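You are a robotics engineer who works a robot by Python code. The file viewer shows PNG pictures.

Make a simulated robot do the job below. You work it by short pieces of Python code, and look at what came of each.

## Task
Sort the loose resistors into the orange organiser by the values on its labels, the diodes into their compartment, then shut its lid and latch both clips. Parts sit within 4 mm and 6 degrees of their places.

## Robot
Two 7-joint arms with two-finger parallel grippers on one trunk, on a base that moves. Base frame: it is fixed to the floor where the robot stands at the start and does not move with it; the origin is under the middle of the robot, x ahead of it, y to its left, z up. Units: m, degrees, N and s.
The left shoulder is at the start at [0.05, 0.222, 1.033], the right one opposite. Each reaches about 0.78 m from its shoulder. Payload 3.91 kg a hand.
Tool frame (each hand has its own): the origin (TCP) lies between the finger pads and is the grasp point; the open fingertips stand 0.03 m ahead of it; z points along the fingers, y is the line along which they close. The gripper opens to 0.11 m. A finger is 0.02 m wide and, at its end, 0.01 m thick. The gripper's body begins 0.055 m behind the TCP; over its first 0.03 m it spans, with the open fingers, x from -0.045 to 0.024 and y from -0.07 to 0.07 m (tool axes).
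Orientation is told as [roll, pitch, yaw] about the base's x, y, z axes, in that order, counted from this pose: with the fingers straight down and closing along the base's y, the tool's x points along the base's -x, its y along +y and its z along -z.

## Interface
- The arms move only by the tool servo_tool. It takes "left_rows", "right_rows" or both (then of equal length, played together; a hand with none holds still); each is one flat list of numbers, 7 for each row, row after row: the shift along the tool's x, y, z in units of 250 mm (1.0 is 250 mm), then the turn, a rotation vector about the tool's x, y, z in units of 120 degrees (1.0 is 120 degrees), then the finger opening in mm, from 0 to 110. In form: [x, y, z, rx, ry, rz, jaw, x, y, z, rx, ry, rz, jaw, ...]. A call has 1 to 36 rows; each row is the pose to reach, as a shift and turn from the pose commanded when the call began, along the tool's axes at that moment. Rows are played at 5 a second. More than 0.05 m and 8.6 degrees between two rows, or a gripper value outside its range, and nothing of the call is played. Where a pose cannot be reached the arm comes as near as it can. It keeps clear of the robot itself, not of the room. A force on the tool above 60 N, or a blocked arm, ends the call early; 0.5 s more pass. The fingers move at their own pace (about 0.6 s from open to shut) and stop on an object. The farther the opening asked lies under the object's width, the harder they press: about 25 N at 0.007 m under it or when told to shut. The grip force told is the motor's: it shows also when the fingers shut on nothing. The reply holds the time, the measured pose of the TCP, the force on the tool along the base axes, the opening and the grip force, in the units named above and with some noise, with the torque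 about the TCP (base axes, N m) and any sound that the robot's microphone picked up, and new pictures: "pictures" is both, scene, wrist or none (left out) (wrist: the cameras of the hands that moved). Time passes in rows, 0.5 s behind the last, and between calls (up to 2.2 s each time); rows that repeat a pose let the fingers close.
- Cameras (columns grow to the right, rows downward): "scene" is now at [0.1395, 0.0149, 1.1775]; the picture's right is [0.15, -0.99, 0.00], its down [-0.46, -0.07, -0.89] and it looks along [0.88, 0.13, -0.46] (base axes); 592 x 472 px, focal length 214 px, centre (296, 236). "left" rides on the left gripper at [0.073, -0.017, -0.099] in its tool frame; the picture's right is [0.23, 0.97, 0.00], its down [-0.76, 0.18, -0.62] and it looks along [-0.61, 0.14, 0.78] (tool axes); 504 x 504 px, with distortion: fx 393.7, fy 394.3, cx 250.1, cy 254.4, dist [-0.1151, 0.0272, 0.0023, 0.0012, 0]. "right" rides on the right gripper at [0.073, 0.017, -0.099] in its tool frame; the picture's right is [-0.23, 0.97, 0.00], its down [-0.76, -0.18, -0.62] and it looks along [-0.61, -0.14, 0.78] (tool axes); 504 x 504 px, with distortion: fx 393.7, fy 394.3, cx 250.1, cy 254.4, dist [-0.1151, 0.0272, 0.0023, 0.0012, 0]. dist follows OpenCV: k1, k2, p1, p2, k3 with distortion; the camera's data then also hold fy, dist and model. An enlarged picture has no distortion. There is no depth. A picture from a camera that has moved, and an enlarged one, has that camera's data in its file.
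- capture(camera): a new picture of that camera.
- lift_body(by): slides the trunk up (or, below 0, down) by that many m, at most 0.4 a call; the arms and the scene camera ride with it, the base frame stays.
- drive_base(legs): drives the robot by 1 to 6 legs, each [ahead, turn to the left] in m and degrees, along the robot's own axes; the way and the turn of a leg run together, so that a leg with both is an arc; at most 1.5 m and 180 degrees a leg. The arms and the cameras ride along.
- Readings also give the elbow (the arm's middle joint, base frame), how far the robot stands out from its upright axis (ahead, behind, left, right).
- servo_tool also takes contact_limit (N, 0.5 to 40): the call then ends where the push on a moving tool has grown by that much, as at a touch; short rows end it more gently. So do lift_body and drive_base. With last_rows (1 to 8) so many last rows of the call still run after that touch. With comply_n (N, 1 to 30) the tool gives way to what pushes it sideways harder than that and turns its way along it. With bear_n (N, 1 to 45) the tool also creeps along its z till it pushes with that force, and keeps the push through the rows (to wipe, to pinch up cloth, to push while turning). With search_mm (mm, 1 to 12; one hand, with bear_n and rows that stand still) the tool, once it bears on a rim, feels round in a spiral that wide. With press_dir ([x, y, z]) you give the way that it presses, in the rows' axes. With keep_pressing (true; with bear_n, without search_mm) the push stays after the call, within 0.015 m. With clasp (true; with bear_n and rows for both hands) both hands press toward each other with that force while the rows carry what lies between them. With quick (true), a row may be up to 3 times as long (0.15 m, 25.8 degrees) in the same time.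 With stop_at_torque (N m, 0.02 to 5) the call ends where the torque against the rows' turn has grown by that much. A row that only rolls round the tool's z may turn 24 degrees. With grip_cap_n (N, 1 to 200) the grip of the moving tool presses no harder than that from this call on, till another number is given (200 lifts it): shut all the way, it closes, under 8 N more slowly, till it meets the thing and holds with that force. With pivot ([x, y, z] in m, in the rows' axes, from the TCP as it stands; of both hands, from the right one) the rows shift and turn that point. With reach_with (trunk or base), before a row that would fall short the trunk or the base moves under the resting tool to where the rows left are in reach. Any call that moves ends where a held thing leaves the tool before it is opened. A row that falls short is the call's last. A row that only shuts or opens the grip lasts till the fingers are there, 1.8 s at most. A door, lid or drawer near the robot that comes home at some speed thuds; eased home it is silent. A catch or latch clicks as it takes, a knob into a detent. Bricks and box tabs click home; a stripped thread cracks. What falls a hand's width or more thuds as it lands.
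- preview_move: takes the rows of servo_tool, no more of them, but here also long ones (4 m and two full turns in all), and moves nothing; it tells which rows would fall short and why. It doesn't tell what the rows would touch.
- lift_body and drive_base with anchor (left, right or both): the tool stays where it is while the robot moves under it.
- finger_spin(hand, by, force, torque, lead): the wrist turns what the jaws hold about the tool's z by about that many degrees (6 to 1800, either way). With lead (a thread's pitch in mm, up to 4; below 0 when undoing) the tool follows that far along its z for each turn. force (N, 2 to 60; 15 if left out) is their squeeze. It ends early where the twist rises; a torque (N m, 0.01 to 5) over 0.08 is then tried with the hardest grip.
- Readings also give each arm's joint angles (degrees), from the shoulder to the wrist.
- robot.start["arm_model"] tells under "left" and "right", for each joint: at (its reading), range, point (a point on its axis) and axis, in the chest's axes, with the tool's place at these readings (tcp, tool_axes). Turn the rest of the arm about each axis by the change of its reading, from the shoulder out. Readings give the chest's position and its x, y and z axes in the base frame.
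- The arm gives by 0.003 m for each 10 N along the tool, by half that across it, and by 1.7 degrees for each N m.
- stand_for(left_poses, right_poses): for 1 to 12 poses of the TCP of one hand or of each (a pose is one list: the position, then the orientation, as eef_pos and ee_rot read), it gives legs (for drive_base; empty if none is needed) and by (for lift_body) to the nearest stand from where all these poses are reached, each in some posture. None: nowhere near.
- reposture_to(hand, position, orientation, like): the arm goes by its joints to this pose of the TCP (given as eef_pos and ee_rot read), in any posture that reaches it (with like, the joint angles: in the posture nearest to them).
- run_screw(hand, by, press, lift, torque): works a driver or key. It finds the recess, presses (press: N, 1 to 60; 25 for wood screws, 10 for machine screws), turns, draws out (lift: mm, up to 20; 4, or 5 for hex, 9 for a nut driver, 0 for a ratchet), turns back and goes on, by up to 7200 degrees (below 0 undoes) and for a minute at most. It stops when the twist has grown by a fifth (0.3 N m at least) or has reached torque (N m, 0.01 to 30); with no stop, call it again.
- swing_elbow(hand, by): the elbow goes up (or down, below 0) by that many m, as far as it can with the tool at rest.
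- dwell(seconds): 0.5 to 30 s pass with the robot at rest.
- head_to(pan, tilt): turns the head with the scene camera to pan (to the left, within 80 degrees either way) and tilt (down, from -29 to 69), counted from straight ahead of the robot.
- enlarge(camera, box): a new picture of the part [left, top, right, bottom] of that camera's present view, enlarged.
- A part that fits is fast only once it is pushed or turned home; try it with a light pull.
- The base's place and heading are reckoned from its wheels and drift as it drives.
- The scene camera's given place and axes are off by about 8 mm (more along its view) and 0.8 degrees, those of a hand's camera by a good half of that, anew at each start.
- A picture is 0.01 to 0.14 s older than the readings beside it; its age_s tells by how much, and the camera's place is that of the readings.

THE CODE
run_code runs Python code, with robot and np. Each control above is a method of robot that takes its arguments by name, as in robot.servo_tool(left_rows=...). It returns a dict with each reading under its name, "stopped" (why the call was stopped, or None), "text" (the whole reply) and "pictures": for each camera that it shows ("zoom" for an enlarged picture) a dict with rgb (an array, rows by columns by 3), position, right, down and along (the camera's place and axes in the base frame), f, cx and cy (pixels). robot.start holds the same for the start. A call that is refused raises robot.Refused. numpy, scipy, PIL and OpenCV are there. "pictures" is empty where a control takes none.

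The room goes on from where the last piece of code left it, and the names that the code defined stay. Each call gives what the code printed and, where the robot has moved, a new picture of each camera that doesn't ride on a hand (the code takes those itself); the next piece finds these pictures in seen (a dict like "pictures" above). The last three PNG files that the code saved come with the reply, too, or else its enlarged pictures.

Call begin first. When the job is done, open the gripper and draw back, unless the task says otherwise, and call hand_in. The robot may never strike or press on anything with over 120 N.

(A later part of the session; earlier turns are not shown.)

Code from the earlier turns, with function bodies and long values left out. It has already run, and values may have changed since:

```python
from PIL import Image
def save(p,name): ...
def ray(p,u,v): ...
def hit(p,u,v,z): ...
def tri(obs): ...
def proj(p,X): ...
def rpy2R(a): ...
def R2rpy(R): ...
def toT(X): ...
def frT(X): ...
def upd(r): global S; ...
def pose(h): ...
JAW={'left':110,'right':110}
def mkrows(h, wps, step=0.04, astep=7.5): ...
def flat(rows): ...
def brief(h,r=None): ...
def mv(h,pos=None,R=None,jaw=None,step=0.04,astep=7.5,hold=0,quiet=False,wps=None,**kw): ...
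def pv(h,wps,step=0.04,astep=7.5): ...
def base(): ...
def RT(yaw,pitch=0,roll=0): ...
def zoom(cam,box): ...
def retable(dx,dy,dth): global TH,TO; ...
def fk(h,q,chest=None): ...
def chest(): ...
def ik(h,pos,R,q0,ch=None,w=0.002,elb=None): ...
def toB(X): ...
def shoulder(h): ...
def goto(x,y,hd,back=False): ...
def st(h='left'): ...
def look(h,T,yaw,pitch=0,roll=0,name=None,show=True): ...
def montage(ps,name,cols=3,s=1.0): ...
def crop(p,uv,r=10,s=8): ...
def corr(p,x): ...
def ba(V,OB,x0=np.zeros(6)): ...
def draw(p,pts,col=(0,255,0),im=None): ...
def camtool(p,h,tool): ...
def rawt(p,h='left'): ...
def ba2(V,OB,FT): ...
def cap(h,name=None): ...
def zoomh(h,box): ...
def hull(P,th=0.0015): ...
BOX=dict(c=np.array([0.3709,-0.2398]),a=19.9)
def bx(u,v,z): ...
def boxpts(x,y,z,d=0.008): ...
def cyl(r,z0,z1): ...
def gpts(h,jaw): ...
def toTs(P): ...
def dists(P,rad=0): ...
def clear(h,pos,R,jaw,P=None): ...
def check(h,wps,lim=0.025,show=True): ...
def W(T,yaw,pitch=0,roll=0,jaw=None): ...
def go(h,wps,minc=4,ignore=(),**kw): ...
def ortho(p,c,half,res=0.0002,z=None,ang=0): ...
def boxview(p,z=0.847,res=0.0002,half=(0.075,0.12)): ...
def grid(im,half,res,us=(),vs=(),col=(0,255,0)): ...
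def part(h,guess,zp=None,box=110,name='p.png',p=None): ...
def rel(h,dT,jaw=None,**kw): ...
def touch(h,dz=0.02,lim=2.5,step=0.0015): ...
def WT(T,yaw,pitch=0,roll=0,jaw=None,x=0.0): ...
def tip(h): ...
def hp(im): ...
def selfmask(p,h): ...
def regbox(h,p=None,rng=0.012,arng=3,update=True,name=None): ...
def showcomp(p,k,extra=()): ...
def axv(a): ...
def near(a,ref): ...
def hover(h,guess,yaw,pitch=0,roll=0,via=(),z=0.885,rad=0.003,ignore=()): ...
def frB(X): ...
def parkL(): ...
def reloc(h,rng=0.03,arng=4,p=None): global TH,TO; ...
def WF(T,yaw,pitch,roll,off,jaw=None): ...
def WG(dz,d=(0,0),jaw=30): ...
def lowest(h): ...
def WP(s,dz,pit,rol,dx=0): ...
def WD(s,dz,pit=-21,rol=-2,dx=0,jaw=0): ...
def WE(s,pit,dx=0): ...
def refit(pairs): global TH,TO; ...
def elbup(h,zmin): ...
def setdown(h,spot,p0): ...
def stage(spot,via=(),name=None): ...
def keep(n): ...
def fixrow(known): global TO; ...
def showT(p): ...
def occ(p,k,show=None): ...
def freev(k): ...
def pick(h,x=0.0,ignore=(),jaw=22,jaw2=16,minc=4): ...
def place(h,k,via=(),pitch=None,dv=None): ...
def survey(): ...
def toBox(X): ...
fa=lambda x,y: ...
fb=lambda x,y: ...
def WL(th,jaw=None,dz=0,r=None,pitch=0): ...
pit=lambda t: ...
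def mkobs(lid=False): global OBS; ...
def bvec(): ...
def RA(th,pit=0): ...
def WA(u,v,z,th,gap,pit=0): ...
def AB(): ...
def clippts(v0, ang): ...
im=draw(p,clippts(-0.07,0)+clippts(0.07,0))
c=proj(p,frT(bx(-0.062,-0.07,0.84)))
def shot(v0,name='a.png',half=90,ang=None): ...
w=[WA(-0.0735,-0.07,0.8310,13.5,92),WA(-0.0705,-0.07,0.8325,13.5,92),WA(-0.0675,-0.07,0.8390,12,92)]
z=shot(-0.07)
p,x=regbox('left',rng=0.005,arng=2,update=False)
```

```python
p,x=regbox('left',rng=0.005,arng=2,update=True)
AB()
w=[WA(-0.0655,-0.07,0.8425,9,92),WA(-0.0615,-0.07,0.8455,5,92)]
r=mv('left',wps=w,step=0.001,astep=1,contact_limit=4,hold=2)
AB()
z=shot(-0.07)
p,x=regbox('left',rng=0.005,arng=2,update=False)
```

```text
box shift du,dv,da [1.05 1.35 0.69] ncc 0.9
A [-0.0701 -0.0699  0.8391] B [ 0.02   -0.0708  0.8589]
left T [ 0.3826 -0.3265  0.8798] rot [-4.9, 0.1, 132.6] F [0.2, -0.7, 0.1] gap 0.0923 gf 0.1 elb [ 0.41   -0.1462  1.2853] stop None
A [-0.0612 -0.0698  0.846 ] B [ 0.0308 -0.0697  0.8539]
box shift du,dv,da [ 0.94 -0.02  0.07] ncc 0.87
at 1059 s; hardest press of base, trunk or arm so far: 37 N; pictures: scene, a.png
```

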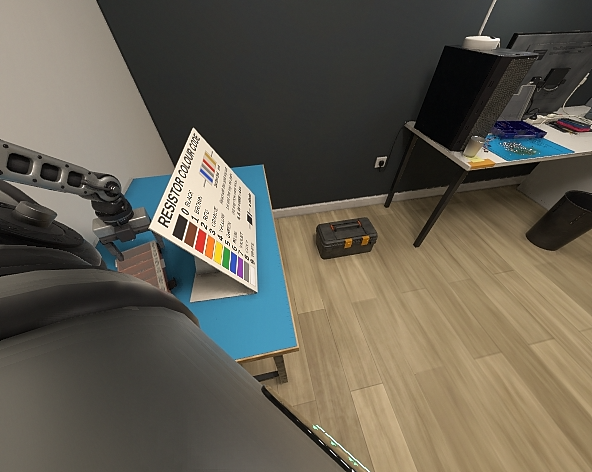

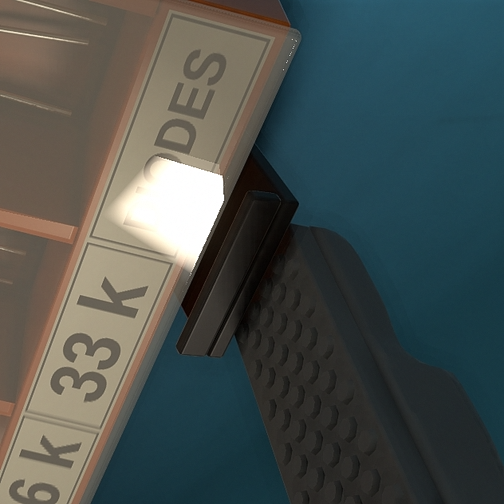

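```python
def hitv(p,px,py,v):
    o,d=ray(p,px,py); a=toBox(o); b=toBox(o+d*0.1); t=(v-a[1])/(b[1]-a[1]); return a+t*(b-a)
for nm,px,v in[('tip far',(298,203),-0.084),('hook in far',(250,191),-0.083),('hook out far',(281,195),-0.083),('hook in near',(178,351),-0.057),('hook out near',(222,356),-0.057),('pad far',(294,226),-0.079)]:
    print(nm,np.round(hitv(z,*px,v),4),[np.round(toBox(hit(z,*px,zz))[:2],4) for zz in(0.849,0.852)])
print(toBox(z['position']))
```

```text
tip far [-0.0609 -0.084   0.8491] [array([-0.061 , -0.0839]), array([-0.0598, -0.0854])]
hook in far [-0.0548 -0.083   0.8471] [array([-0.0541, -0.0839]), array([-0.0531, -0.0854])]
hook out far [-0.0595 -0.083   0.8459] [array([-0.0583, -0.0845]), array([-0.0572, -0.0859])]
hook in near [-0.0537 -0.057   0.8514] [array([-0.0546, -0.0553]), array([-0.0535, -0.0574])]
hook out near [-0.0608 -0.057   0.85  ] [array([-0.0612, -0.0563]), array([-0.06  , -0.0584])]
pad far [-0.0631 -0.079   0.8462] [array([-0.062 , -0.0804]), array([-0.0608, -0.082 ])]
[-0.0094 -0.1465  0.9779]
at 1059 s; hardest press of base, trunk or arm so far: 37 N; pictures: none, as the robot has not moved
```

```python
A,B=AB()
w=[WA(A[0],-0.07,0.8462,2.2,92),WA(A[0],-0.07,0.8415,2.2,92)]
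r=mv('left',wps=w,step=0.0007,astep=0.5,contact_limit=8)
AB()
r=upd(robot.dwell(seconds=0.6)); brief('left',r); print(r['left_torque'])
z=shot(-0.07)
```

```text
A [-0.0612 -0.0698  0.846 ] B [ 0.0308 -0.0697  0.8539]
left T [ 0.3845 -0.3283  0.8765] rot [-2.5, 0.1, 132.5] F [-1.1, -0.6, 2.8] gap 0.0924 gf 0.0 elb [ 0.4128 -0.1435  1.2838] stop stopped in row 13 (left hand): the force on the tool changed by as much as was asked; the commanded pose now lies on the row's line, as far along as the tool got
A [-0.0614 -0.072   0.8445] B [ 0.0309 -0.0721  0.8485]
left T [ 0.3847 -0.3284  0.8767] rot [-2.4, -0.2, 132.7] F [-0.3, -1.1, 2.4] gap 0.0926 gf 0.0 elb [ 0.4128 -0.1435  1.2838] stop None
[0.11, -0.06, 0.0]
at 1062 s; hardest press of base, trunk or arm so far: 37 N; pictures: scene, a.png
```

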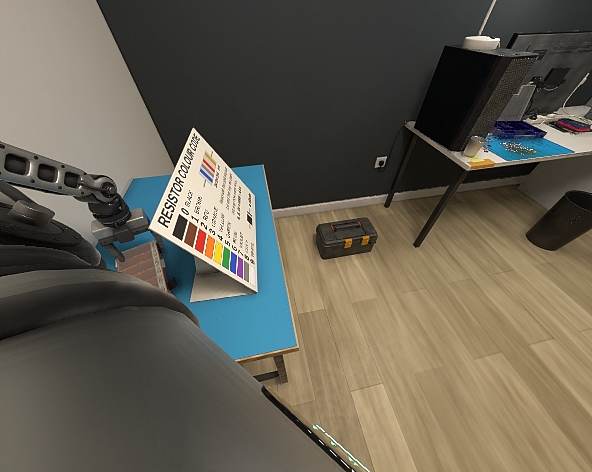

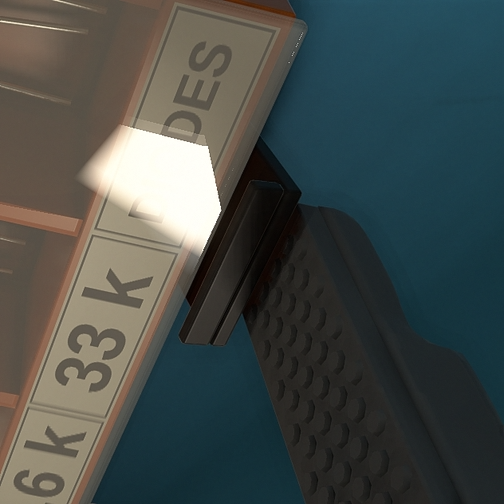

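```python
def rows_rel(lst,**kw):
    # lst: (dx,dy,dz mm, rx,ry,rz deg, jaw)
    rows=[[a/250,b/250,c/250,d/120,e/120,f/120,j] for a,b,c,d,e,f,j in lst]
    JAW['left']=lst[-1][-1]
    r=upd(robot.servo_tool(left_rows=flat(rows),**kw)); brief('left',r); print('  tq',r['left_torque']); return r
r=rows_rel([(0,0,1,0,0,0,92),(0,0,2,0,0,0,92),(0,0,2.7,0,0,0,92),(0,0,2.7,0,0,0,92),(0,0,2.7,0,0,0,92)],grip_cap_n=15)
AB()
if 5<r['left_force'][2]<18:
    r=rows_rel([(0,-2,0,0,0,0,88),(0,-2,0,0,0,0,88),(0,-2,0,0,0,0,88),(0,-2,0,0,0,0,88)])
    AB()
z=shot(-0.07)
```

```text
left T [ 0.3847 -0.3284  0.8765] rot [-2.6, -0.1, 132.7] F [-2.4, 0.1, 6.8] gap 0.0925 gf 0.2 elb [ 0.409  -0.1423  1.2838] stop None
  tq [0.17, -0.15, 0.06]
A [-0.0613 -0.0722  0.8444] B [ 0.0311 -0.072   0.8486]
left T [ 0.3865 -0.3278  0.8764] rot [-2.3, 0.1, 132.9] F [-2.7, -0.3, 7.4] gap 0.0878 gf 0.2 elb [ 0.4102 -0.1405  1.2845] stop None
   !! heard: click
  tq [0.2, -0.18, 0.05]
A [-0.0572 -0.0726  0.8447] B [ 0.0306 -0.072   0.8482]
at 1064 s; hardest press of base, trunk or arm so far: 37 N; pictures: scene, a.png
```

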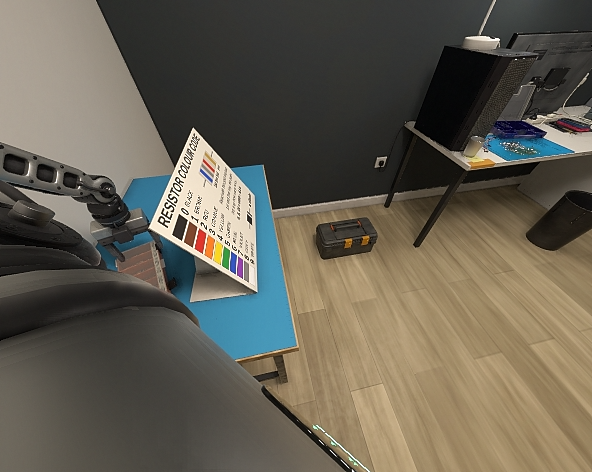

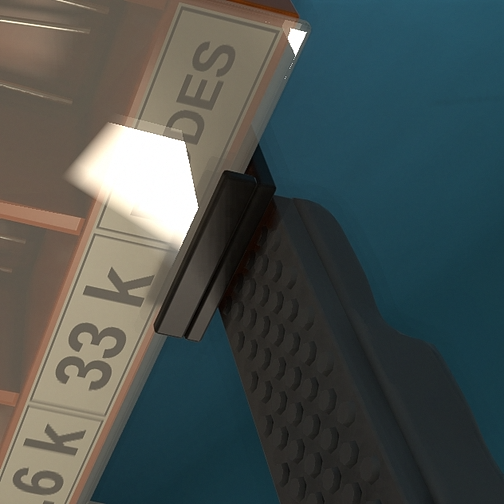

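```python
r=rows_rel([(0,-1,0,0,0,0,84.5)]*4)
AB()
z=shot(-0.07,'b.png')
r=rows_rel([(0,1.5,-2,0,0,0,84.5),(0,2,-4,0,0,0,84.5),(0,3,-6,0,0,0,94),(0,3,-15,0,0,0,94),(0,3,-30,0,0,0,94),(0,3,-30,0,0,0,94)])
AB()
z=shot(-0.07,'a.png',half=70)
p,x=regbox('left',rng=0.005,arng=2,update=True)
```

```text
left T [ 0.3879 -0.3267  0.8769] rot [-2.3, 0.0, 132.6] F [-1.8, -1.6, 6.4] gap 0.0861 gf 3.0 elb [ 0.4115 -0.1398  1.2845] stop None
  tq [0.2, -0.13, 0.04]
A [-0.0547 -0.0716  0.8452] B [ 0.0314 -0.0716  0.8487]
left T [ 0.3842 -0.3268  0.9035] rot [-2.0, -0.4, 132.6] F [0.0, 0.0, 0.0] gap 0.0938 gf 0.0 elb [ 0.4102 -0.1312  1.3035] stop None
  tq [0.01, -0.01, 0.01]
A [-0.0622 -0.0702  0.8719] B [ 0.0316 -0.0702  0.8752]
box shift du,dv,da [ 1.62 -1.3   0.24] ncc 0.85
at 1067 s; hardest press of base, trunk or arm so far: 37 N; pictures: scene, b.png, a.png
```

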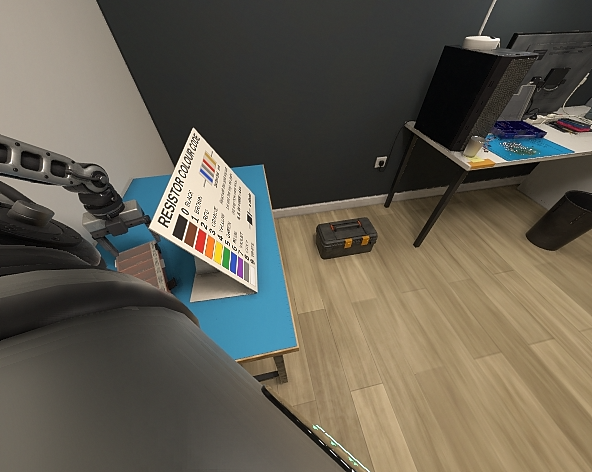

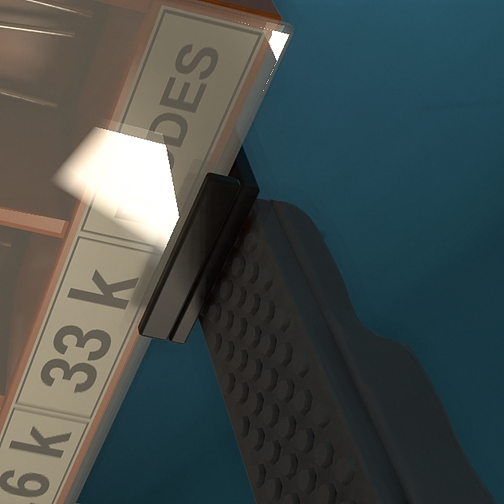

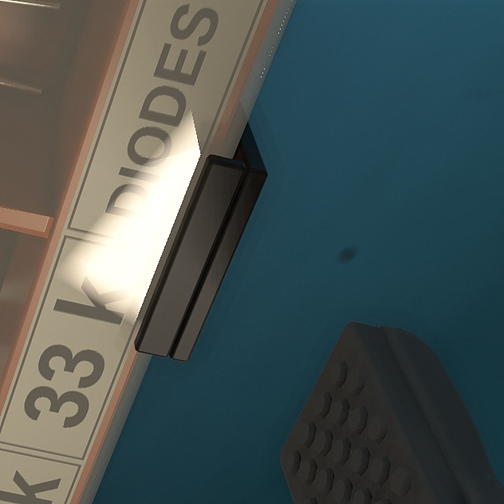

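```python
for v0,pit,th,g in[(0.066,0,13.5,92),(0.066,-5,13.5,92),(0.066,5,13.5,92),(0.066,-5,12,100),(0.066,5,12,100),(0.065,8,12,100),(0.065,-8,12,100)]:
    print(v0,pit,th,g,'lean v',round(float(-RA(th,pit)[:,2]@bvec()[1]),2))
    check('left',[WA(-0.066,-0.07,0.89,2,g),WA(-0.070,v0,0.885,6,g,pit),WA(-0.079,v0,0.86,th,g,pit),WA(-0.079,v0,0.832,th,g,pit)],0.04)
```

```text
0.066 0 13.5 92 lean v 0.0
clear mm {'fing-box': 3, 'wrist-card': 9, 'body-card': 10, 'fing-card': 13, 'fore-card': 13, 'fing-tab': 36} ikerr 0.0 q [  17.  108.  -75.  118. -104.   45.   87.]
0.066 -5 13.5 92 lean v -0.09
clear mm {'fing-box': 2, 'body-card': 15, 'fing-card': 16, 'wrist-card': 18, 'fore-card': 20, 'fing-tab': 35} ikerr 0.0 q [ 17. 108. -74. 114. -93.  46.  77.]
0.066 5 13.5 92 lean v 0.09
clear mm {'wrist-card': 0, 'fing-box': 2, 'fore-card': 6, 'body-card': 6, 'fing-card': 10, 'fing-tab': 36} ikerr 0.0 q [  20.  108.  -79.  122. -115.   46.   97.]
0.066 -5 12 100 lean v -0.09
clear mm {'fing-box': 2, 'fing-card': 18, 'body-card': 21, 'wrist-card': 28, 'fore-card': 29, 'fing-tab': 35} ikerr 0.0 q [ 17. 109. -76. 114. -92.  43.  76.]
0.066 5 12 100 lean v 0.09
clear mm {'fing-box': 2, 'wrist-card': 10, 'fing-card': 12, 'body-card': 13, 'fore-card': 15, 'fing-tab': 36} ikerr 0.0 q [  21.  109.  -81.  122. -116.   43.   97.]
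0.065 8 12 100 lean v 0.14
clear mm {'fing-box': 1, 'wrist-card': 5, 'body-card': 11, 'fore-card': 11, 'fing-card': 11, 'fing-tab': 35} ikerr 0.0 q [  24.  109.  -85.  124. -123.   45.  102.]
0.065 -8 12 100 lean v -0.14
clear mm {'fing-box': 1, 'fing-card': 20, 'body-card': 24, 'wrist-card': 34, 'fore-card': 34, 'fing-tab': 35} ikerr 0.0 q [ 18. 108. -76. 111. -86.  45.  70.]
at 1067 s; hardest press of base, trunk or arm so far: 37 N; pictures: none, as the robot has not moved
```

```python
v0,pit,g=0.067,-4,100
go('left',[WA(-0.066,-0.07,0.89,2,g),WA(-0.070,v0,0.885,6,g,pit),WA(-0.079,v0,0.862,12,g,pit)],step=0.025,hold=2)
AB()
p,x=regbox('left',rng=0.005,arng=2,update=True)
im=draw(p,clippts(0.07,0)); Image.fromarray(im).save('b.png')
z=shot(0.07,'a.png',ang=0)
AB()
```

```text
clear mm {'fing-card': 20, 'body-card': 24} ikerr 0.0 q [ 18. 114. -75. 118. -90.  44.  75.]
left T [ 0.3208 -0.2069  0.9015] rot [-12.1, -3.5, 133.5] F [0.2, 0.0, 0.0] gap 0.1002 gf 0.2 elb [ 0.3967 -0.1368  1.3361] stop None
A [-0.0793  0.0672  0.8617] B [0.0187 0.0671 0.8827]
box shift du,dv,da [-0.49  1.52  0.06] ncc 0.89
A [-0.0787  0.0657  0.8617] B [0.0192 0.0655 0.8827]
at 1069 s; hardest press of base, trunk or arm so far: 37 N; pictures: scene, b.png, a.png
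```

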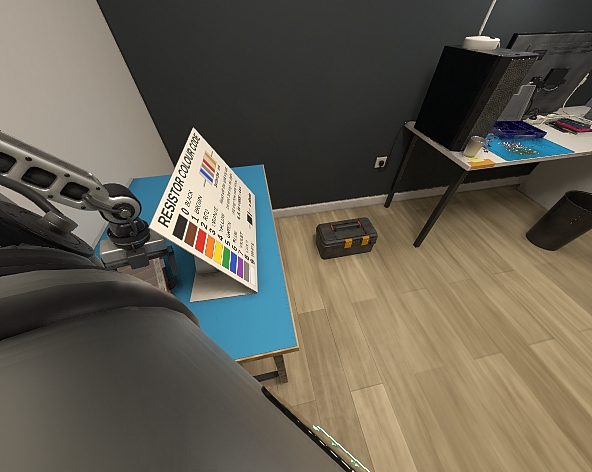

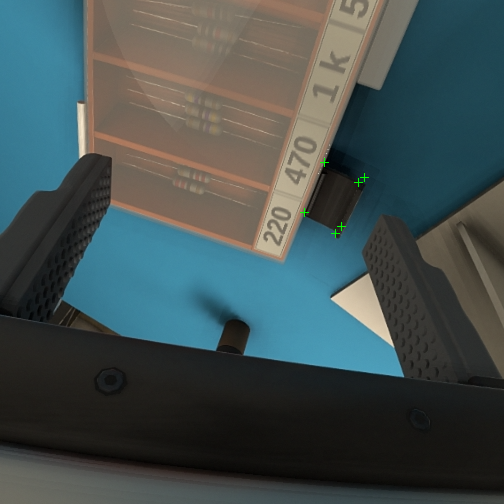

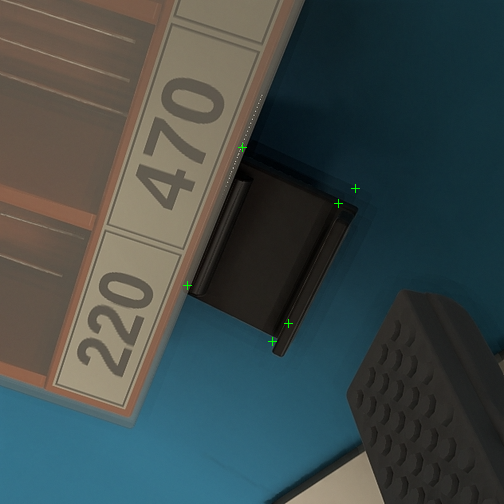

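```python
v0=0.069
check('left',[WA(-0.079,v0,0.832,12,g,pit)],0.04)
r=mv('left',wps=[WA(-0.079,v0,0.832,12,g,pit)],step=0.004,contact_limit=3,hold=1)
AB()
p,x=regbox('left',rng=0.005,arng=2,update=True)
AB()
z=shot(0.07,ang=0)
```

```text
clear mm {'fing-box': 2, 'fing-card': 15, 'body-card': 18, 'wrist-card': 24, 'fore-card': 26} ikerr 0.0 q [ 15. 109. -75. 116. -94.  42.  79.]
left T [ 0.32   -0.2046  0.8705] rot [-12.4, -4.0, 133.6] F [-0.1, 0.6, -1.0] gap 0.1002 gf 0.2 elb [ 0.399  -0.1484  1.3097] stop None
A [-0.0786  0.0685  0.8305] B [0.0193 0.0683 0.852 ]
box shift du,dv,da [-0.29 -2.32  0.02] ncc 0.81
A [-0.0783  0.0709  0.8305] B [0.0196 0.0706 0.852 ]
at 1071 s; hardest press of base, trunk or arm so far: 37 N; pictures: scene, a.png
```

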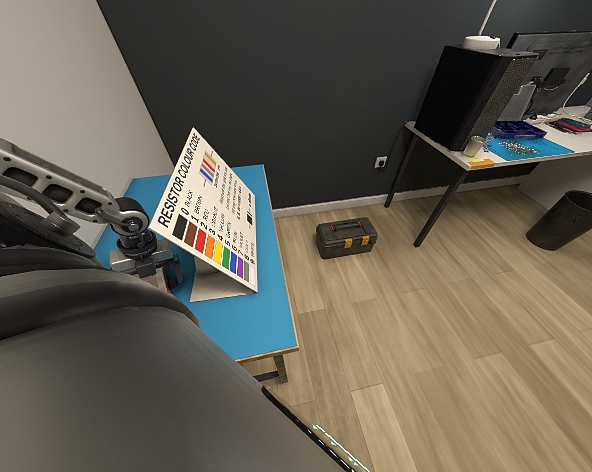

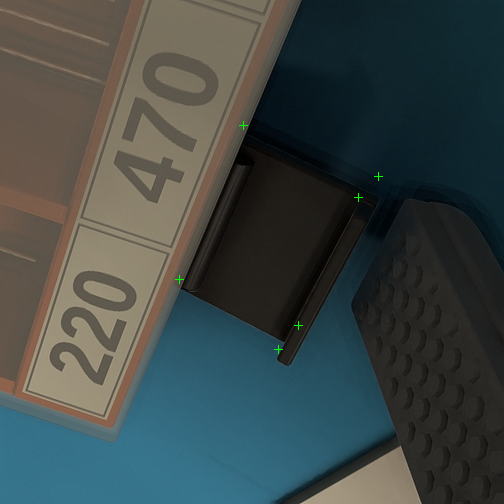

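```python
v0=0.072
w=[WA(-0.0735,v0,0.8315,12,g,pit),WA(-0.0705,v0,0.8330,12,g,pit),WA(-0.0678,v0,0.8395,11,g,pit)]
r=mv('left',wps=w,step=0.0015,contact_limit=4,hold=2)
AB()
p,x=regbox('left',rng=0.005,arng=2,update=True)
AB()
z=shot(0.07)
```

```text
left T [ 0.3294 -0.2005  0.8787] rot [-10.6, -3.9, 133.8] F [0.5, 0.1, 0.1] gap 0.1002 gf 0.1 elb [ 0.3975 -0.1413  1.3244] stop None
A [-0.0693  0.0711  0.8401] B [0.0292 0.0714 0.8585]
box shift du,dv,da [ 1.52  0.71 -0.5 ] ncc 0.84
A [-0.0714  0.0698  0.8401] B [0.0271 0.071  0.8585]
at 1074 s; hardest press of base, trunk or arm so far: 37 N; pictures: scene, a.png
```

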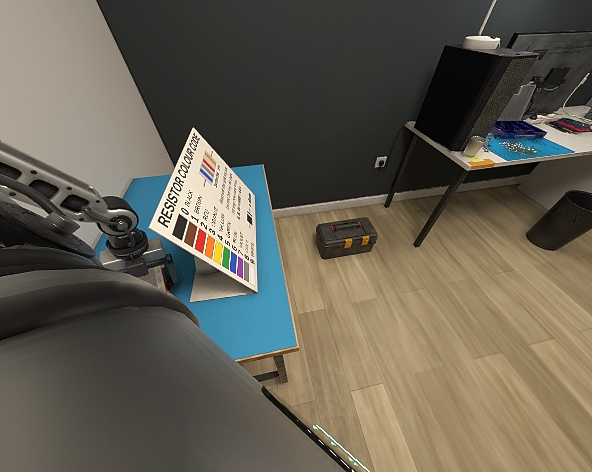

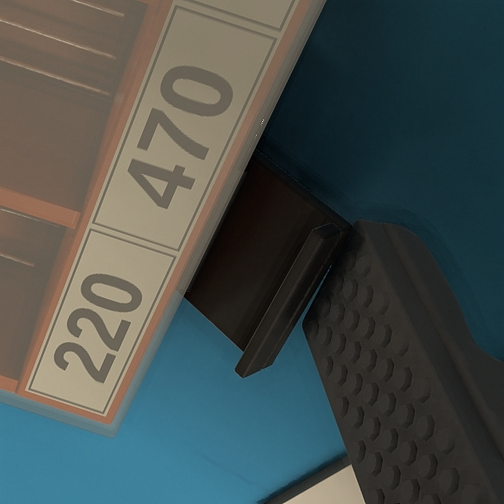

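```python
A,B=AB()
w=[WA(A[0]+0.0045,A[1]+0.001,A[2]+0.0012,11,g,pit)]
r=mv('left',wps=w,step=0.001,contact_limit=4,hold=2)
AB()
p,x=regbox('left',rng=0.005,arng=2,update=True)
AB()
z=shot(0.07)
```

```text
A [-0.0714  0.0698  0.8401] B [0.0271 0.071  0.8585]
left T [ 0.333  -0.1979  0.8804] rot [-11.1, -4.1, 133.3] F [0.0, 0.6, -0.5] gap 0.1003 gf 0.0 elb [ 0.3967 -0.1385  1.3283] stop None
A [-0.0668  0.0716  0.8414] B [0.0316 0.0718 0.8607]
box shift du,dv,da [ 0.32  0.78 -0.14] ncc 0.84
A [-0.0673  0.0706  0.8414] B [0.0311 0.0711 0.8607]
at 1076 s; hardest press of base, trunk or arm so far: 37 N; pictures: scene, a.png
```

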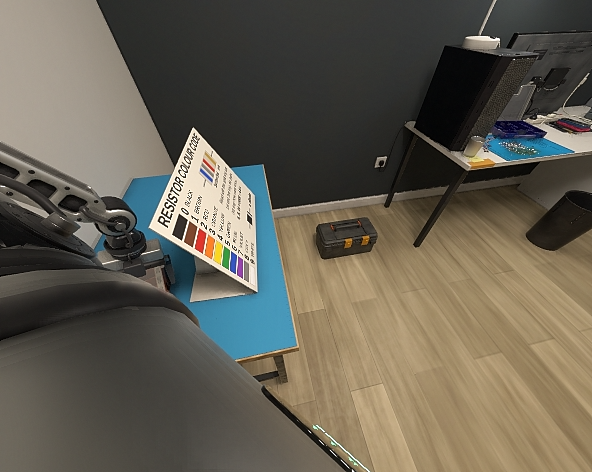

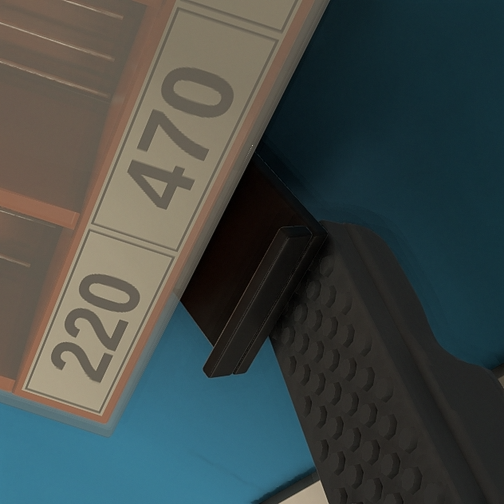

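```python
w=[WA(-0.0645,0.071,0.8430,8.5,g,-3),WA(-0.0615,0.071,0.8455,4.5,g,-1)]
check('left',w,0.04)
r=mv('left',wps=w,step=0.001,astep=1,contact_limit=4,hold=2)
A,B=AB()
z=shot(0.07,'b.png')
if not r['stopped']:
    w=[WA(-0.0615,0.071,0.8462,2.1,g,0),WA(-0.0615,0.071,0.8415,2.1,g,0)]
    r=mv('left',wps=w,step=0.0007,astep=0.5,contact_limit=8)
    AB()
    z=shot(0.07)
```

```text
clear mm {'fing-box': 3, 'fing-card': 35} ikerr 0.0 q [ 15. 116. -84. 119. -97.  25.  76.]
left T [ 0.3413 -0.1923  0.8805] rot [-4.4, -0.7, 132.3] F [0.2, -0.2, -0.8] gap 0.1001 gf 0.0 elb [ 0.398  -0.1303  1.3411] stop None
A [-0.0617  0.0715  0.8468] B [0.0381 0.0715 0.8544]
left T [ 0.3428 -0.1928  0.8761] rot [-2.9, 0.0, 132.2] F [0.5, 0.7, -0.4] gap 0.1001 gf 0.0 elb [ 0.3986 -0.129   1.3395] stop stopped in row 12 (left hand): the force on the tool changed by as much as was asked; the commanded pose now lies on the row's line, as far along as the tool got
A [-0.0613  0.0702  0.8436] B [0.0386 0.0701 0.8487]
at 1081 s; hardest press of base, trunk or arm so far: 37 N; pictures: scene, b.png, a.png
```

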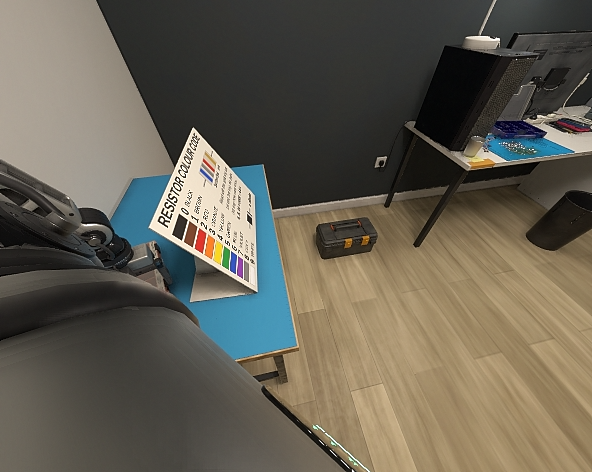

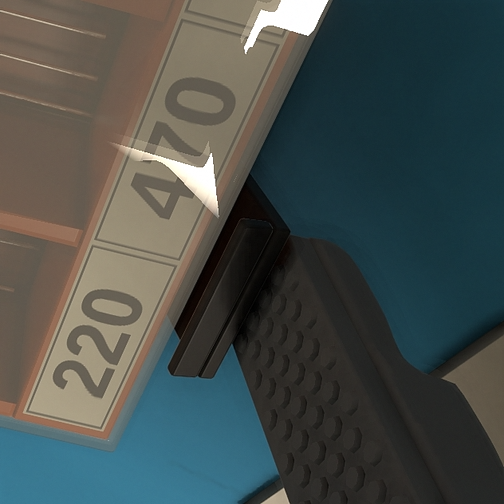

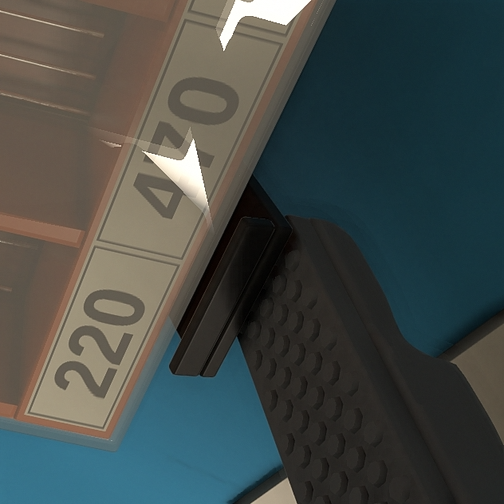

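```python
r=rows_rel([(0,0,1,0,0,0,100),(0,0,2,0,0,0,100),(0,0,3,0,0,0,100),(0,0,3.5,0,0,0,100),(0,0,3.5,0,0,0,100),(0,0,3.5,0,0,0,100)],grip_cap_n=15)
AB()
if 4.5<r['left_force'][2]<18:
    r=rows_rel([(0,-2,0,0,0,0,96)]*4)
    AB()
z=shot(0.07)
```

```text
left T [ 0.3428 -0.1929  0.8756] rot [-3.1, -0.1, 132.2] F [-1.0, 0.3, 9.8] gap 0.0997 gf 0.1 elb [ 0.4003 -0.1288  1.3386] stop None
  tq [0.32, -0.37, 0.04]
A [-0.061   0.0701  0.8429] B [0.0385 0.07   0.8483]
left T [ 0.3455 -0.1913  0.8781] rot [-2.7, -0.1, 132.3] F [-1.0, -2.1, 10.9] gap 0.0962 gf 0.3 elb [ 0.3964 -0.1299  1.34  ] stop None
   !! heard: click
  tq [0.32, -0.36, 0.05]
A [-0.0565  0.0707  0.8459] B [0.0396 0.0708 0.8504]
at 1084 s; hardest press of base, trunk or arm so far: 37 N; pictures: scene, a.png
```

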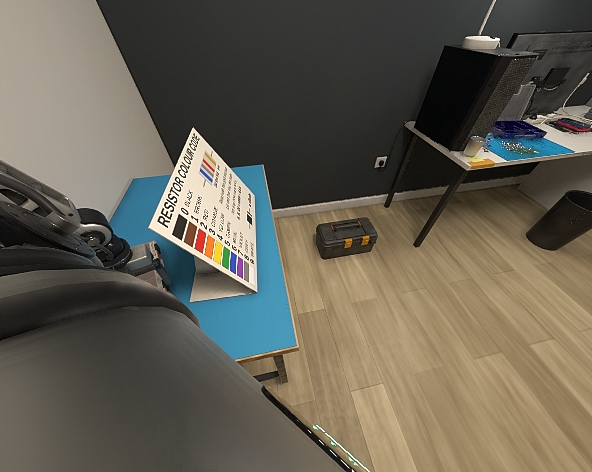

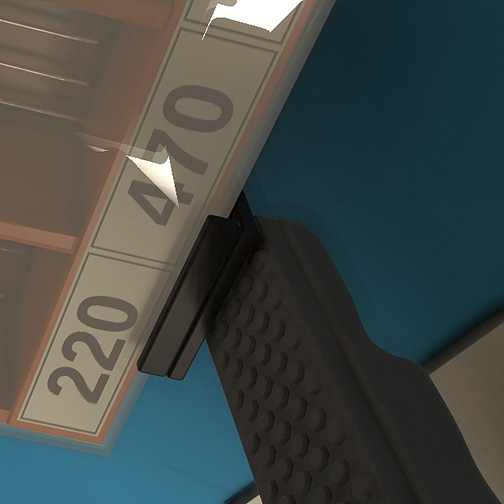

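```python
r=rows_rel([(0,-0.8,0,0,0,0,92.8)]*4)
AB()
z=shot(0.07,'b.png')
r=rows_rel([(0,0.5,-2,0,0,0,92.8),(0,1.5,-4,0,0,0,92.8),(0,2,-6,0,0,0,92.8),(0,2,-8,0,0,0,100),(0,2,-18,0,0,0,100),(0,2,-32,0,0,0,100),(0,2,-32,0,0,0,100)])
AB()
z=shot(0.07,'a.png',half=70)
p,x=regbox('left',rng=0.005,arng=2,update=True); print(BOX)
```

```text
left T [ 0.3456 -0.1913  0.8781] rot [-2.9, 0.0, 132.3] F [-2.4, -1.8, 9.4] gap 0.0959 gf 7.0 elb [ 0.3964 -0.1299  1.34  ] stop None
  tq [0.21, -0.21, 0.03]
A [-0.0561  0.0706  0.8457] B [0.0397 0.0707 0.8506]
left T [ 0.3434 -0.1942  0.9023] rot [-2.2, 0.2, 132.2] F [0.8, 0.1, -0.2] gap 0.0996 gf 0.1 elb [ 0.393  -0.117   1.3659] stop None
  tq [0.0, 0.01, -0.02]
A [-0.0614  0.0685  0.8704] B [0.0381 0.0685 0.8742]
box shift du,dv,da [ 1.6  -0.44 -0.45] ncc 0.69
{'c': array([ 0.38  , -0.2545]), 'a': np.float64(19.095099581951207)}
at 1087 s; hardest press of base, trunk or arm so far: 37 N; pictures: scene, b.png, a.png
```

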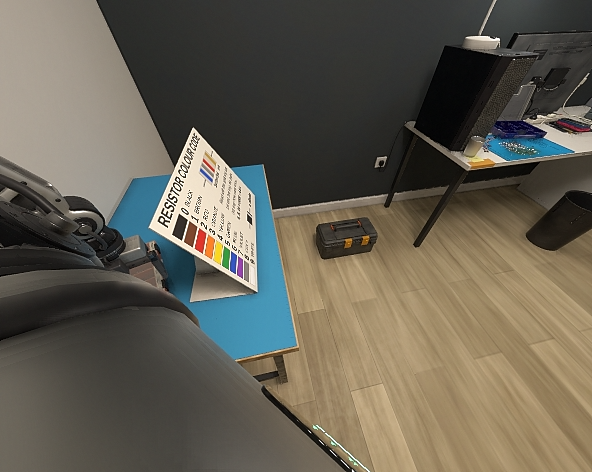

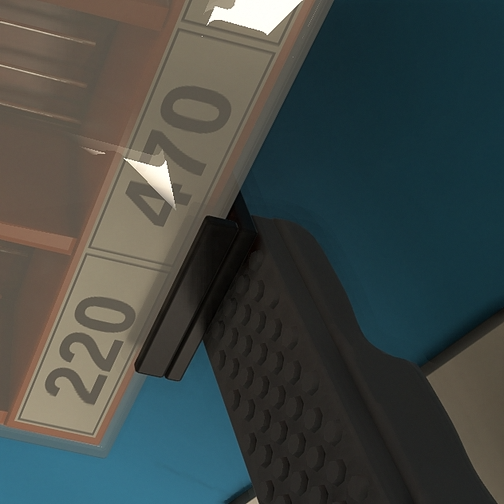

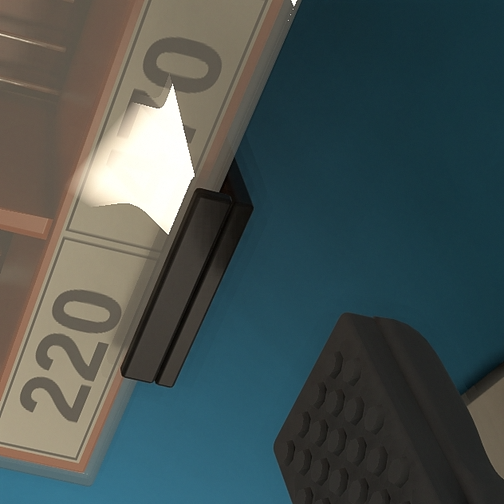

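```python
go('left',[WA(-0.058,0.03,0.915,0,100)],step=0.025)
r=upd(robot.swing_elbow(hand='left',by=-0.05)); brief('left',r); st('left')
go('left',[WT(bx(-0.01,-0.01,0.93),BOX['a']+45,0,0,110),WT(bx(-0.03,0.0,0.945),BOX['a'],0,0,110)],hold=2)
p,x=regbox('left',rng=0.005,arng=2,update=True); print(BOX)
save(p,'a.png')
pts=np.array([proj(p,frT(bx(u,v,0.845))) for u in(-0.07,0.06) for v in(-0.112,0.112)])
lo,hi=pts.min(0),pts.max(0); c=(lo+hi)/2; h=(hi-lo).max()/2
print(lo,hi)
ims=[]
for vv in(-0.07,0,0.07):
    c=proj(p,frT(bx(-0.008,vv,0.835))); h=92
    c=np.clip(c,h,504-h)
    ims.append(np.asarray(zoomh('left',[c[0]-h,c[1]-h,c[0]+h,c[1]+h])['rgb']))
Image.fromarray(np.hstack(ims).astype(np.uint8)).save('b.png')
```

```text
clear mm {} ikerr 0.0 q [ 28. 127. -87. 116. -70.  32.  45.]
left T [ 0.362  -0.2276  0.9458] rot [-0.1, -0.4, 131.7] F [0.0, -0.3, 0.1] gap 0.0996 gf 0.0 elb [ 0.4112 -0.0804  1.3789] stop None
left T [ 0.3617 -0.2278  0.9454] rot [-0.1, -0.4, 131.8] F [-0.8, -0.1, 0.2] gap 0.0996 gf 0.1 elb [ 0.4559 -0.0416  1.3334] stop None
  q [51.9, 127.4, -96.8, 116.4, -83.6, 46.9, 50.5] sh [0.1891 0.0511 1.2319] el [ 0.4552 -0.0393  1.3319] wr [ 0.3611 -0.2292  1.1358]
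clear mm {} ikerr 0.0 q [ 58. 125. -91. 112. -82.  58. -40.]
left T [ 0.3533 -0.2625  0.9767] rot [-0.1, 0.1, 41.6] F [-0.2, 0.7, 0.0] gap 0.1097 gf 0.1 elb [ 0.4597 -0.0418  1.3184] stop None
box shift du,dv,da [-0.01  0.83  0.04] ncc 0.78
{'c': array([ 0.3798, -0.2537]), 'a': np.float64(19.136240276392233)}
[55.3365 -3.4459] [452.9548 261.7329]
at 1092 s; hardest press of base, trunk or arm so far: 37 N; pictures: scene, a.png, b.png
```

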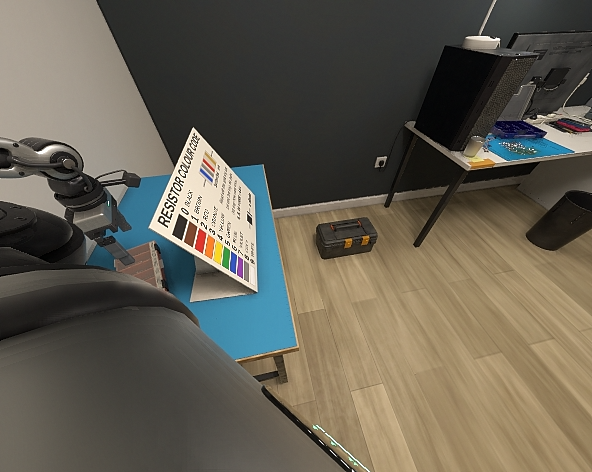

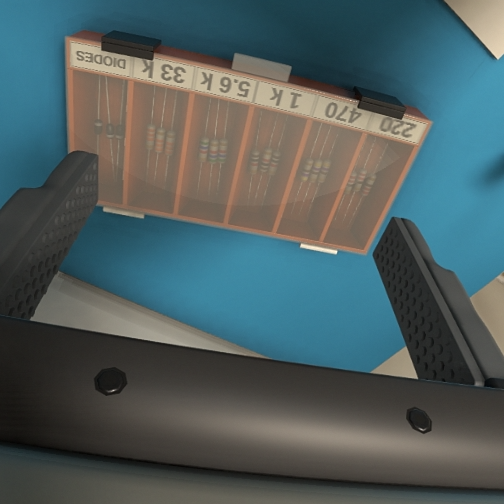

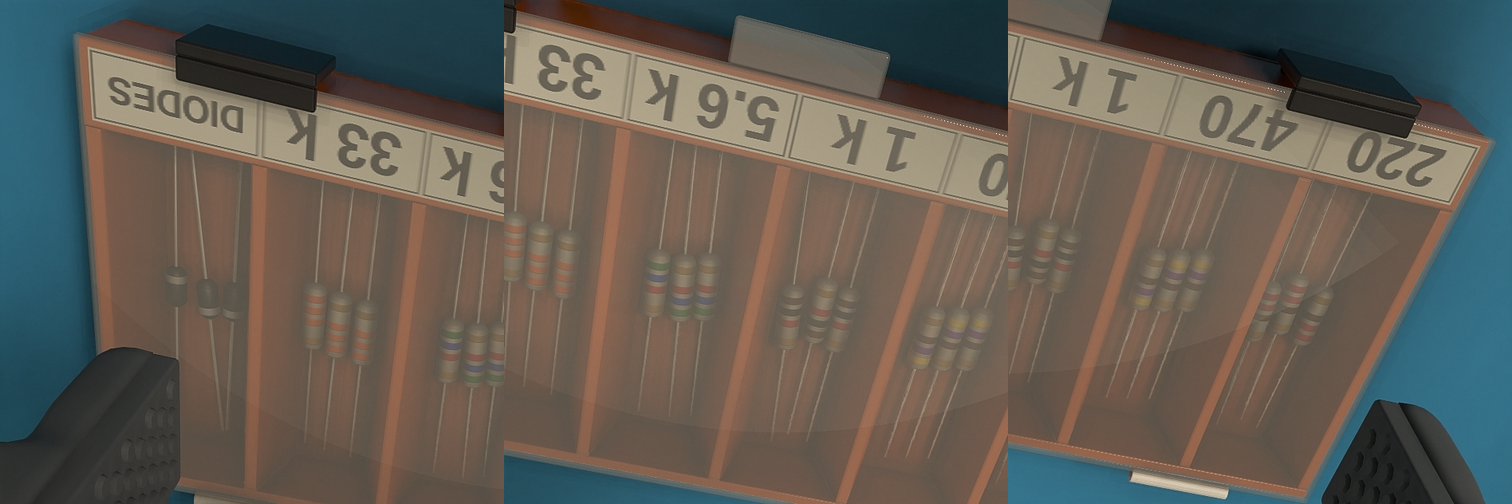

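```python
c=proj(p,frT(bx(0.003,-0.087,0.826))); h=70
z=zoomh('left',[c[0]-h,c[1]-h,c[0]+h,c[1]+h])
res=0.00012
im=ortho(z,bx(0.003,-0.087,0)[:2],(0.048,0.024),res,z=0.8245,ang=BOX['a'])[0]
print(im.shape)
g_=im.astype(float); lo,hi=np.percentile(g_,2),np.percentile(g_,99); im2=np.clip((g_-lo)/(hi-lo)*255,0,255).astype(np.uint8)
Image.fromarray(im2).save('a.png')
```

```text
(400, 800, 3)
at 1092 s; hardest press of base, trunk or arm so far: 37 N; pictures: a.png
```

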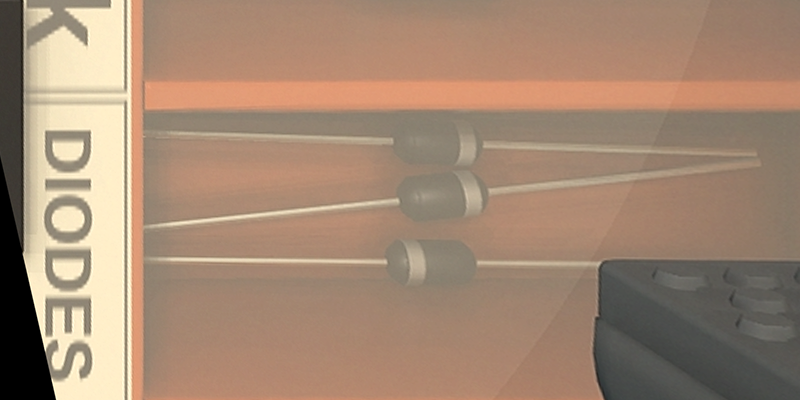

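```python
views=[z]
def orth(zz,vc,name=None):
    im=ortho(zz,bx(0.003,vc,0)[:2],(0.048,0.018),res,z=0.8245,ang=BOX['a'])[0].astype(float)
    lo,hi=np.percentile(im,2),np.percentile(im,99); return np.clip((im-lo)/(hi-lo)*255,0,255).astype(np.uint8)
print(toBox(z['position']))
ims=[orth(z,-0.087)]
for vv in(-0.075,-0.135):
    go('left',[WT(bx(0.0,vv,0.925),BOX['a'],0,0,110)],hold=2)
    pp=cap('left'); c=proj(pp,frT(bx(0.003,-0.087,0.826))); h=85
    zz=zoomh('left',[c[0]-h,c[1]-h,c[0]+h,c[1]+h]); views.append(zz); print(toBox(zz['position']))
    ims.append(orth(zz,-0.087))
Image.fromarray(np.vstack(ims)).save('a.png')
```

```text
[-0.1048 -0.0158  1.0738]
clear mm {} ikerr 0.0 q [ 60. 117. -94.  91. -75.  59. -55.]
left T [ 0.4046 -0.3228  0.9547] rot [-0.1, 0.1, 41.8] F [-0.2, -0.8, -0.1] gap 0.1097 gf 0.0 elb [ 0.4534 -0.0767  1.2838] stop None
[-0.076  -0.0898  1.0518]
clear mm {} ikerr 0.0 q [ 61. 107. -92.  71. -71.  65. -65.]
left T [ 0.4233 -0.3831  0.9549] rot [0.2, 0.0, 42.3] F [-0.5, 0.0, 0.5] gap 0.1097 gf 0.1 elb [ 0.4348 -0.1189  1.2634] stop None
[-0.0782 -0.1541  1.0518]
at 1094 s; hardest press of base, trunk or arm so far: 37 N; pictures: scene, a.png
```

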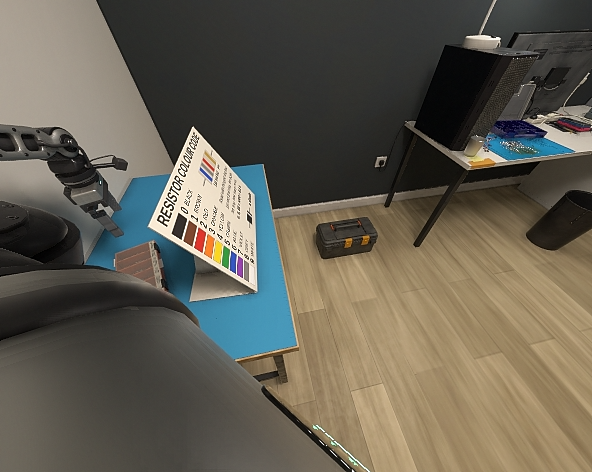

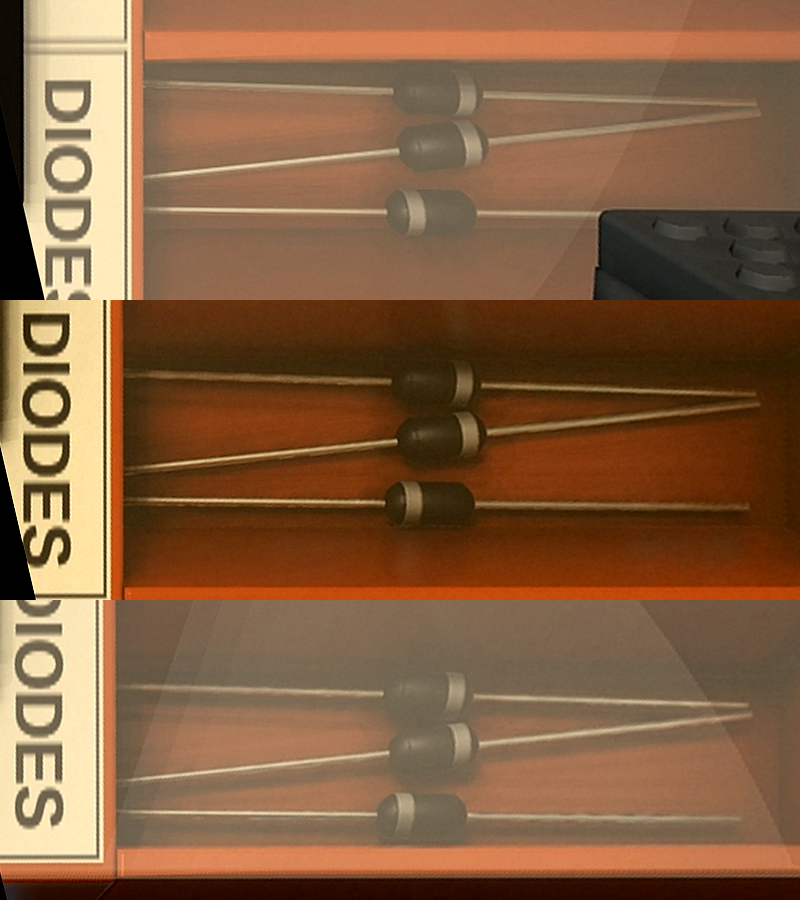

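```python
from scipy.ndimage import gaussian_filter
def ridge(G,p0,p1,skip,w=6):
    xs=[];ys=[]
    for x in range(p0[0],p1[0],4):
        if skip[0]<x<skip[1]: continue
        y=p0[1]+(p1[1]-p0[1])*(x-p0[0])/(p1[0]-p0[0]); y0=int(round(y))
        s=G[y0-w:y0+w+1,x]; s=s-np.linspace(s[0],s[-1],len(s)); s=np.clip(s-0.3*s.max(),0,None)
        if s.sum()>0: xs.append(x); ys.append(y0-w+(s@np.arange(len(s)))/s.sum())
    k=np.polyfit(xs,ys,1); return np.degrees(np.arctan(-k[0])),np.std(np.polyval(k,xs)-ys)
def edge(G,y,x0,x1,w=6):
    D=np.abs(np.gradient(G,axis=0)); return ridge(D,(x0,y),(x1,y),(0,0),w)
G=[gaussian_filter(i.astype(float).mean(2),1.0) for i in ims]
print('view0',ridge(G[0],(150,177),(680,121),(385,500)),edge(G[0],31,160,780),edge(G[0],60,160,780))
print('view1',ridge(G[1],(135,170),(680,112),(385,500)),edge(G[1],287,140,780))
print('view2',ridge(G[2],(130,180),(670,123),(380,490)),edge(G[2],247,140,780))
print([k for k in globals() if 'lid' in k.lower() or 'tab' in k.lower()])
```

```text
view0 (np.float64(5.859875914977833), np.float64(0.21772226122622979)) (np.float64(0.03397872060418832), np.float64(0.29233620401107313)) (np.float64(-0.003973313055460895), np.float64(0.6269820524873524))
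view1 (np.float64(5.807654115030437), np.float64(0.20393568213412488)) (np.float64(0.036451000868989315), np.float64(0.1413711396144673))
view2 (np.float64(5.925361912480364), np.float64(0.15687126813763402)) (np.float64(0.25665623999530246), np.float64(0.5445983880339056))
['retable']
at 1094 s; hardest press of base, trunk or arm so far: 37 N; pictures: none, as the robot has not moved
```

```python
w=[WT([0.39,-0.40,1.00],15,0,0,110),WT([0.38,-0.41,1.08],5,0,0,110)]
go('left',w,minc=15,step=0.03,hold=2,grip_cap_n=200)
st('left')
r=upd(robot.dwell(seconds=3)); brief('left',r); brief('right',r)
p=cap('left'); 
im=draw(p,[frT([.2684,-.0828,.886])]); Image.fromarray(im).save('a.png')
c=proj(p,frT(bx(0,0,0.84))); h=110; c=np.clip(c,h,504-h)
save(zoomh('left',[c[0]-h,c[1]-h,c[0]+h,c[1]+h]),'b.png')
```

```text
clear mm {} ikerr 0.0 q [ 62. 105. -58.  70. -85.  96. -72.]
left T [ 0.3806 -0.4099  1.1117] rot [0.0, 0.1, 27.7] F [-0.3, -0.1, -0.7] gap 0.1097 gf 0.0 elb [ 0.4272 -0.1271  1.2659] stop None
  q [62.6, 105.0, -58.9, 69.2, -85.1, 96.4, -72.0] sh [0.1897 0.0522 1.23  ] el [ 0.4258 -0.1262  1.267 ] wr [ 0.381  -0.4093  1.3018]
left T [ 0.3807 -0.41    1.1114] rot [-0.3, 0.2, 27.9] F [-0.4, -0.5, 0.0] gap 0.1097 gf 0.1 elb [ 0.4272 -0.1271  1.2659] stop None
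right T [-0.3341  0.0979  1.2642] rot [0.2, 0.2, -124.7] F [0.3, -0.4, -0.1] gap 0.0606 gf 0.0 elb [-0.378   0.3743  1.3705] stop None
at 1099 s; hardest press of base, trunk or arm so far: 37 N; pictures: scene, a.png, b.png
```

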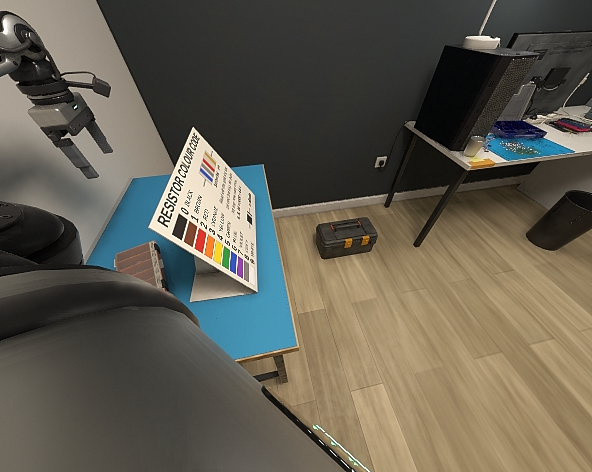

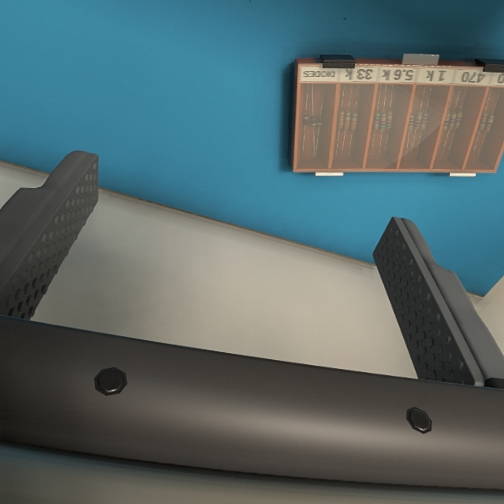

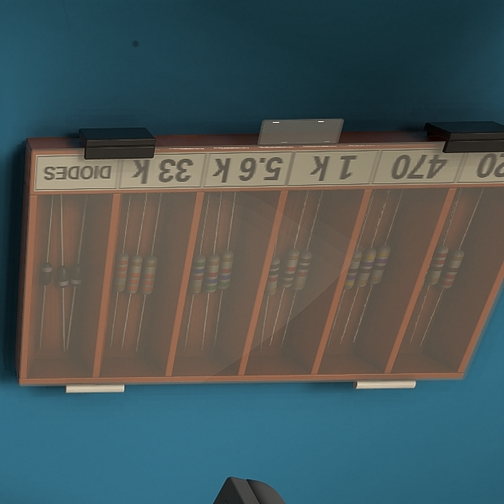

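```python
r=upd(robot.servo_tool(right_rows=[0,0,0,0,0,0,110]*3)); brief('right',r); brief('left',r)
print('box moved mm',1000*np.linalg.norm(BOX['c']-np.array([0.369,-0.240])),'turn',BOX['a']-19.9)
```

```text
right T [-0.3341  0.0979  1.2642] rot [0.2, 0.2, -124.7] F [-0.3, -0.6, -0.4] gap 0.1099 gf 0.2 elb [-0.378   0.3743  1.3705] stop None
left T [ 0.3807 -0.4099  1.1114] rot [-0.3, 0.2, 27.9] F [-0.2, -0.2, 0.3] gap 0.1097 gf 0.1 elb [ 0.4272 -0.1271  1.2659] stop None
box moved mm 17.426903962522413 turn -0.763759723607766
at 1101 s; hardest press of base, trunk or arm so far: 37 N; pictures: scene
```

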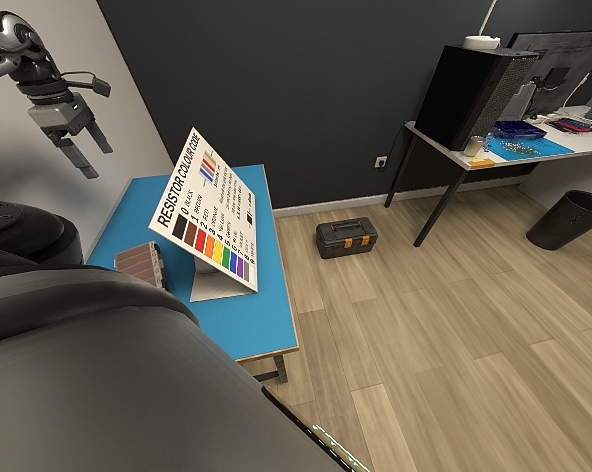

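Request:
hand_in()

```text
Handed in.
```

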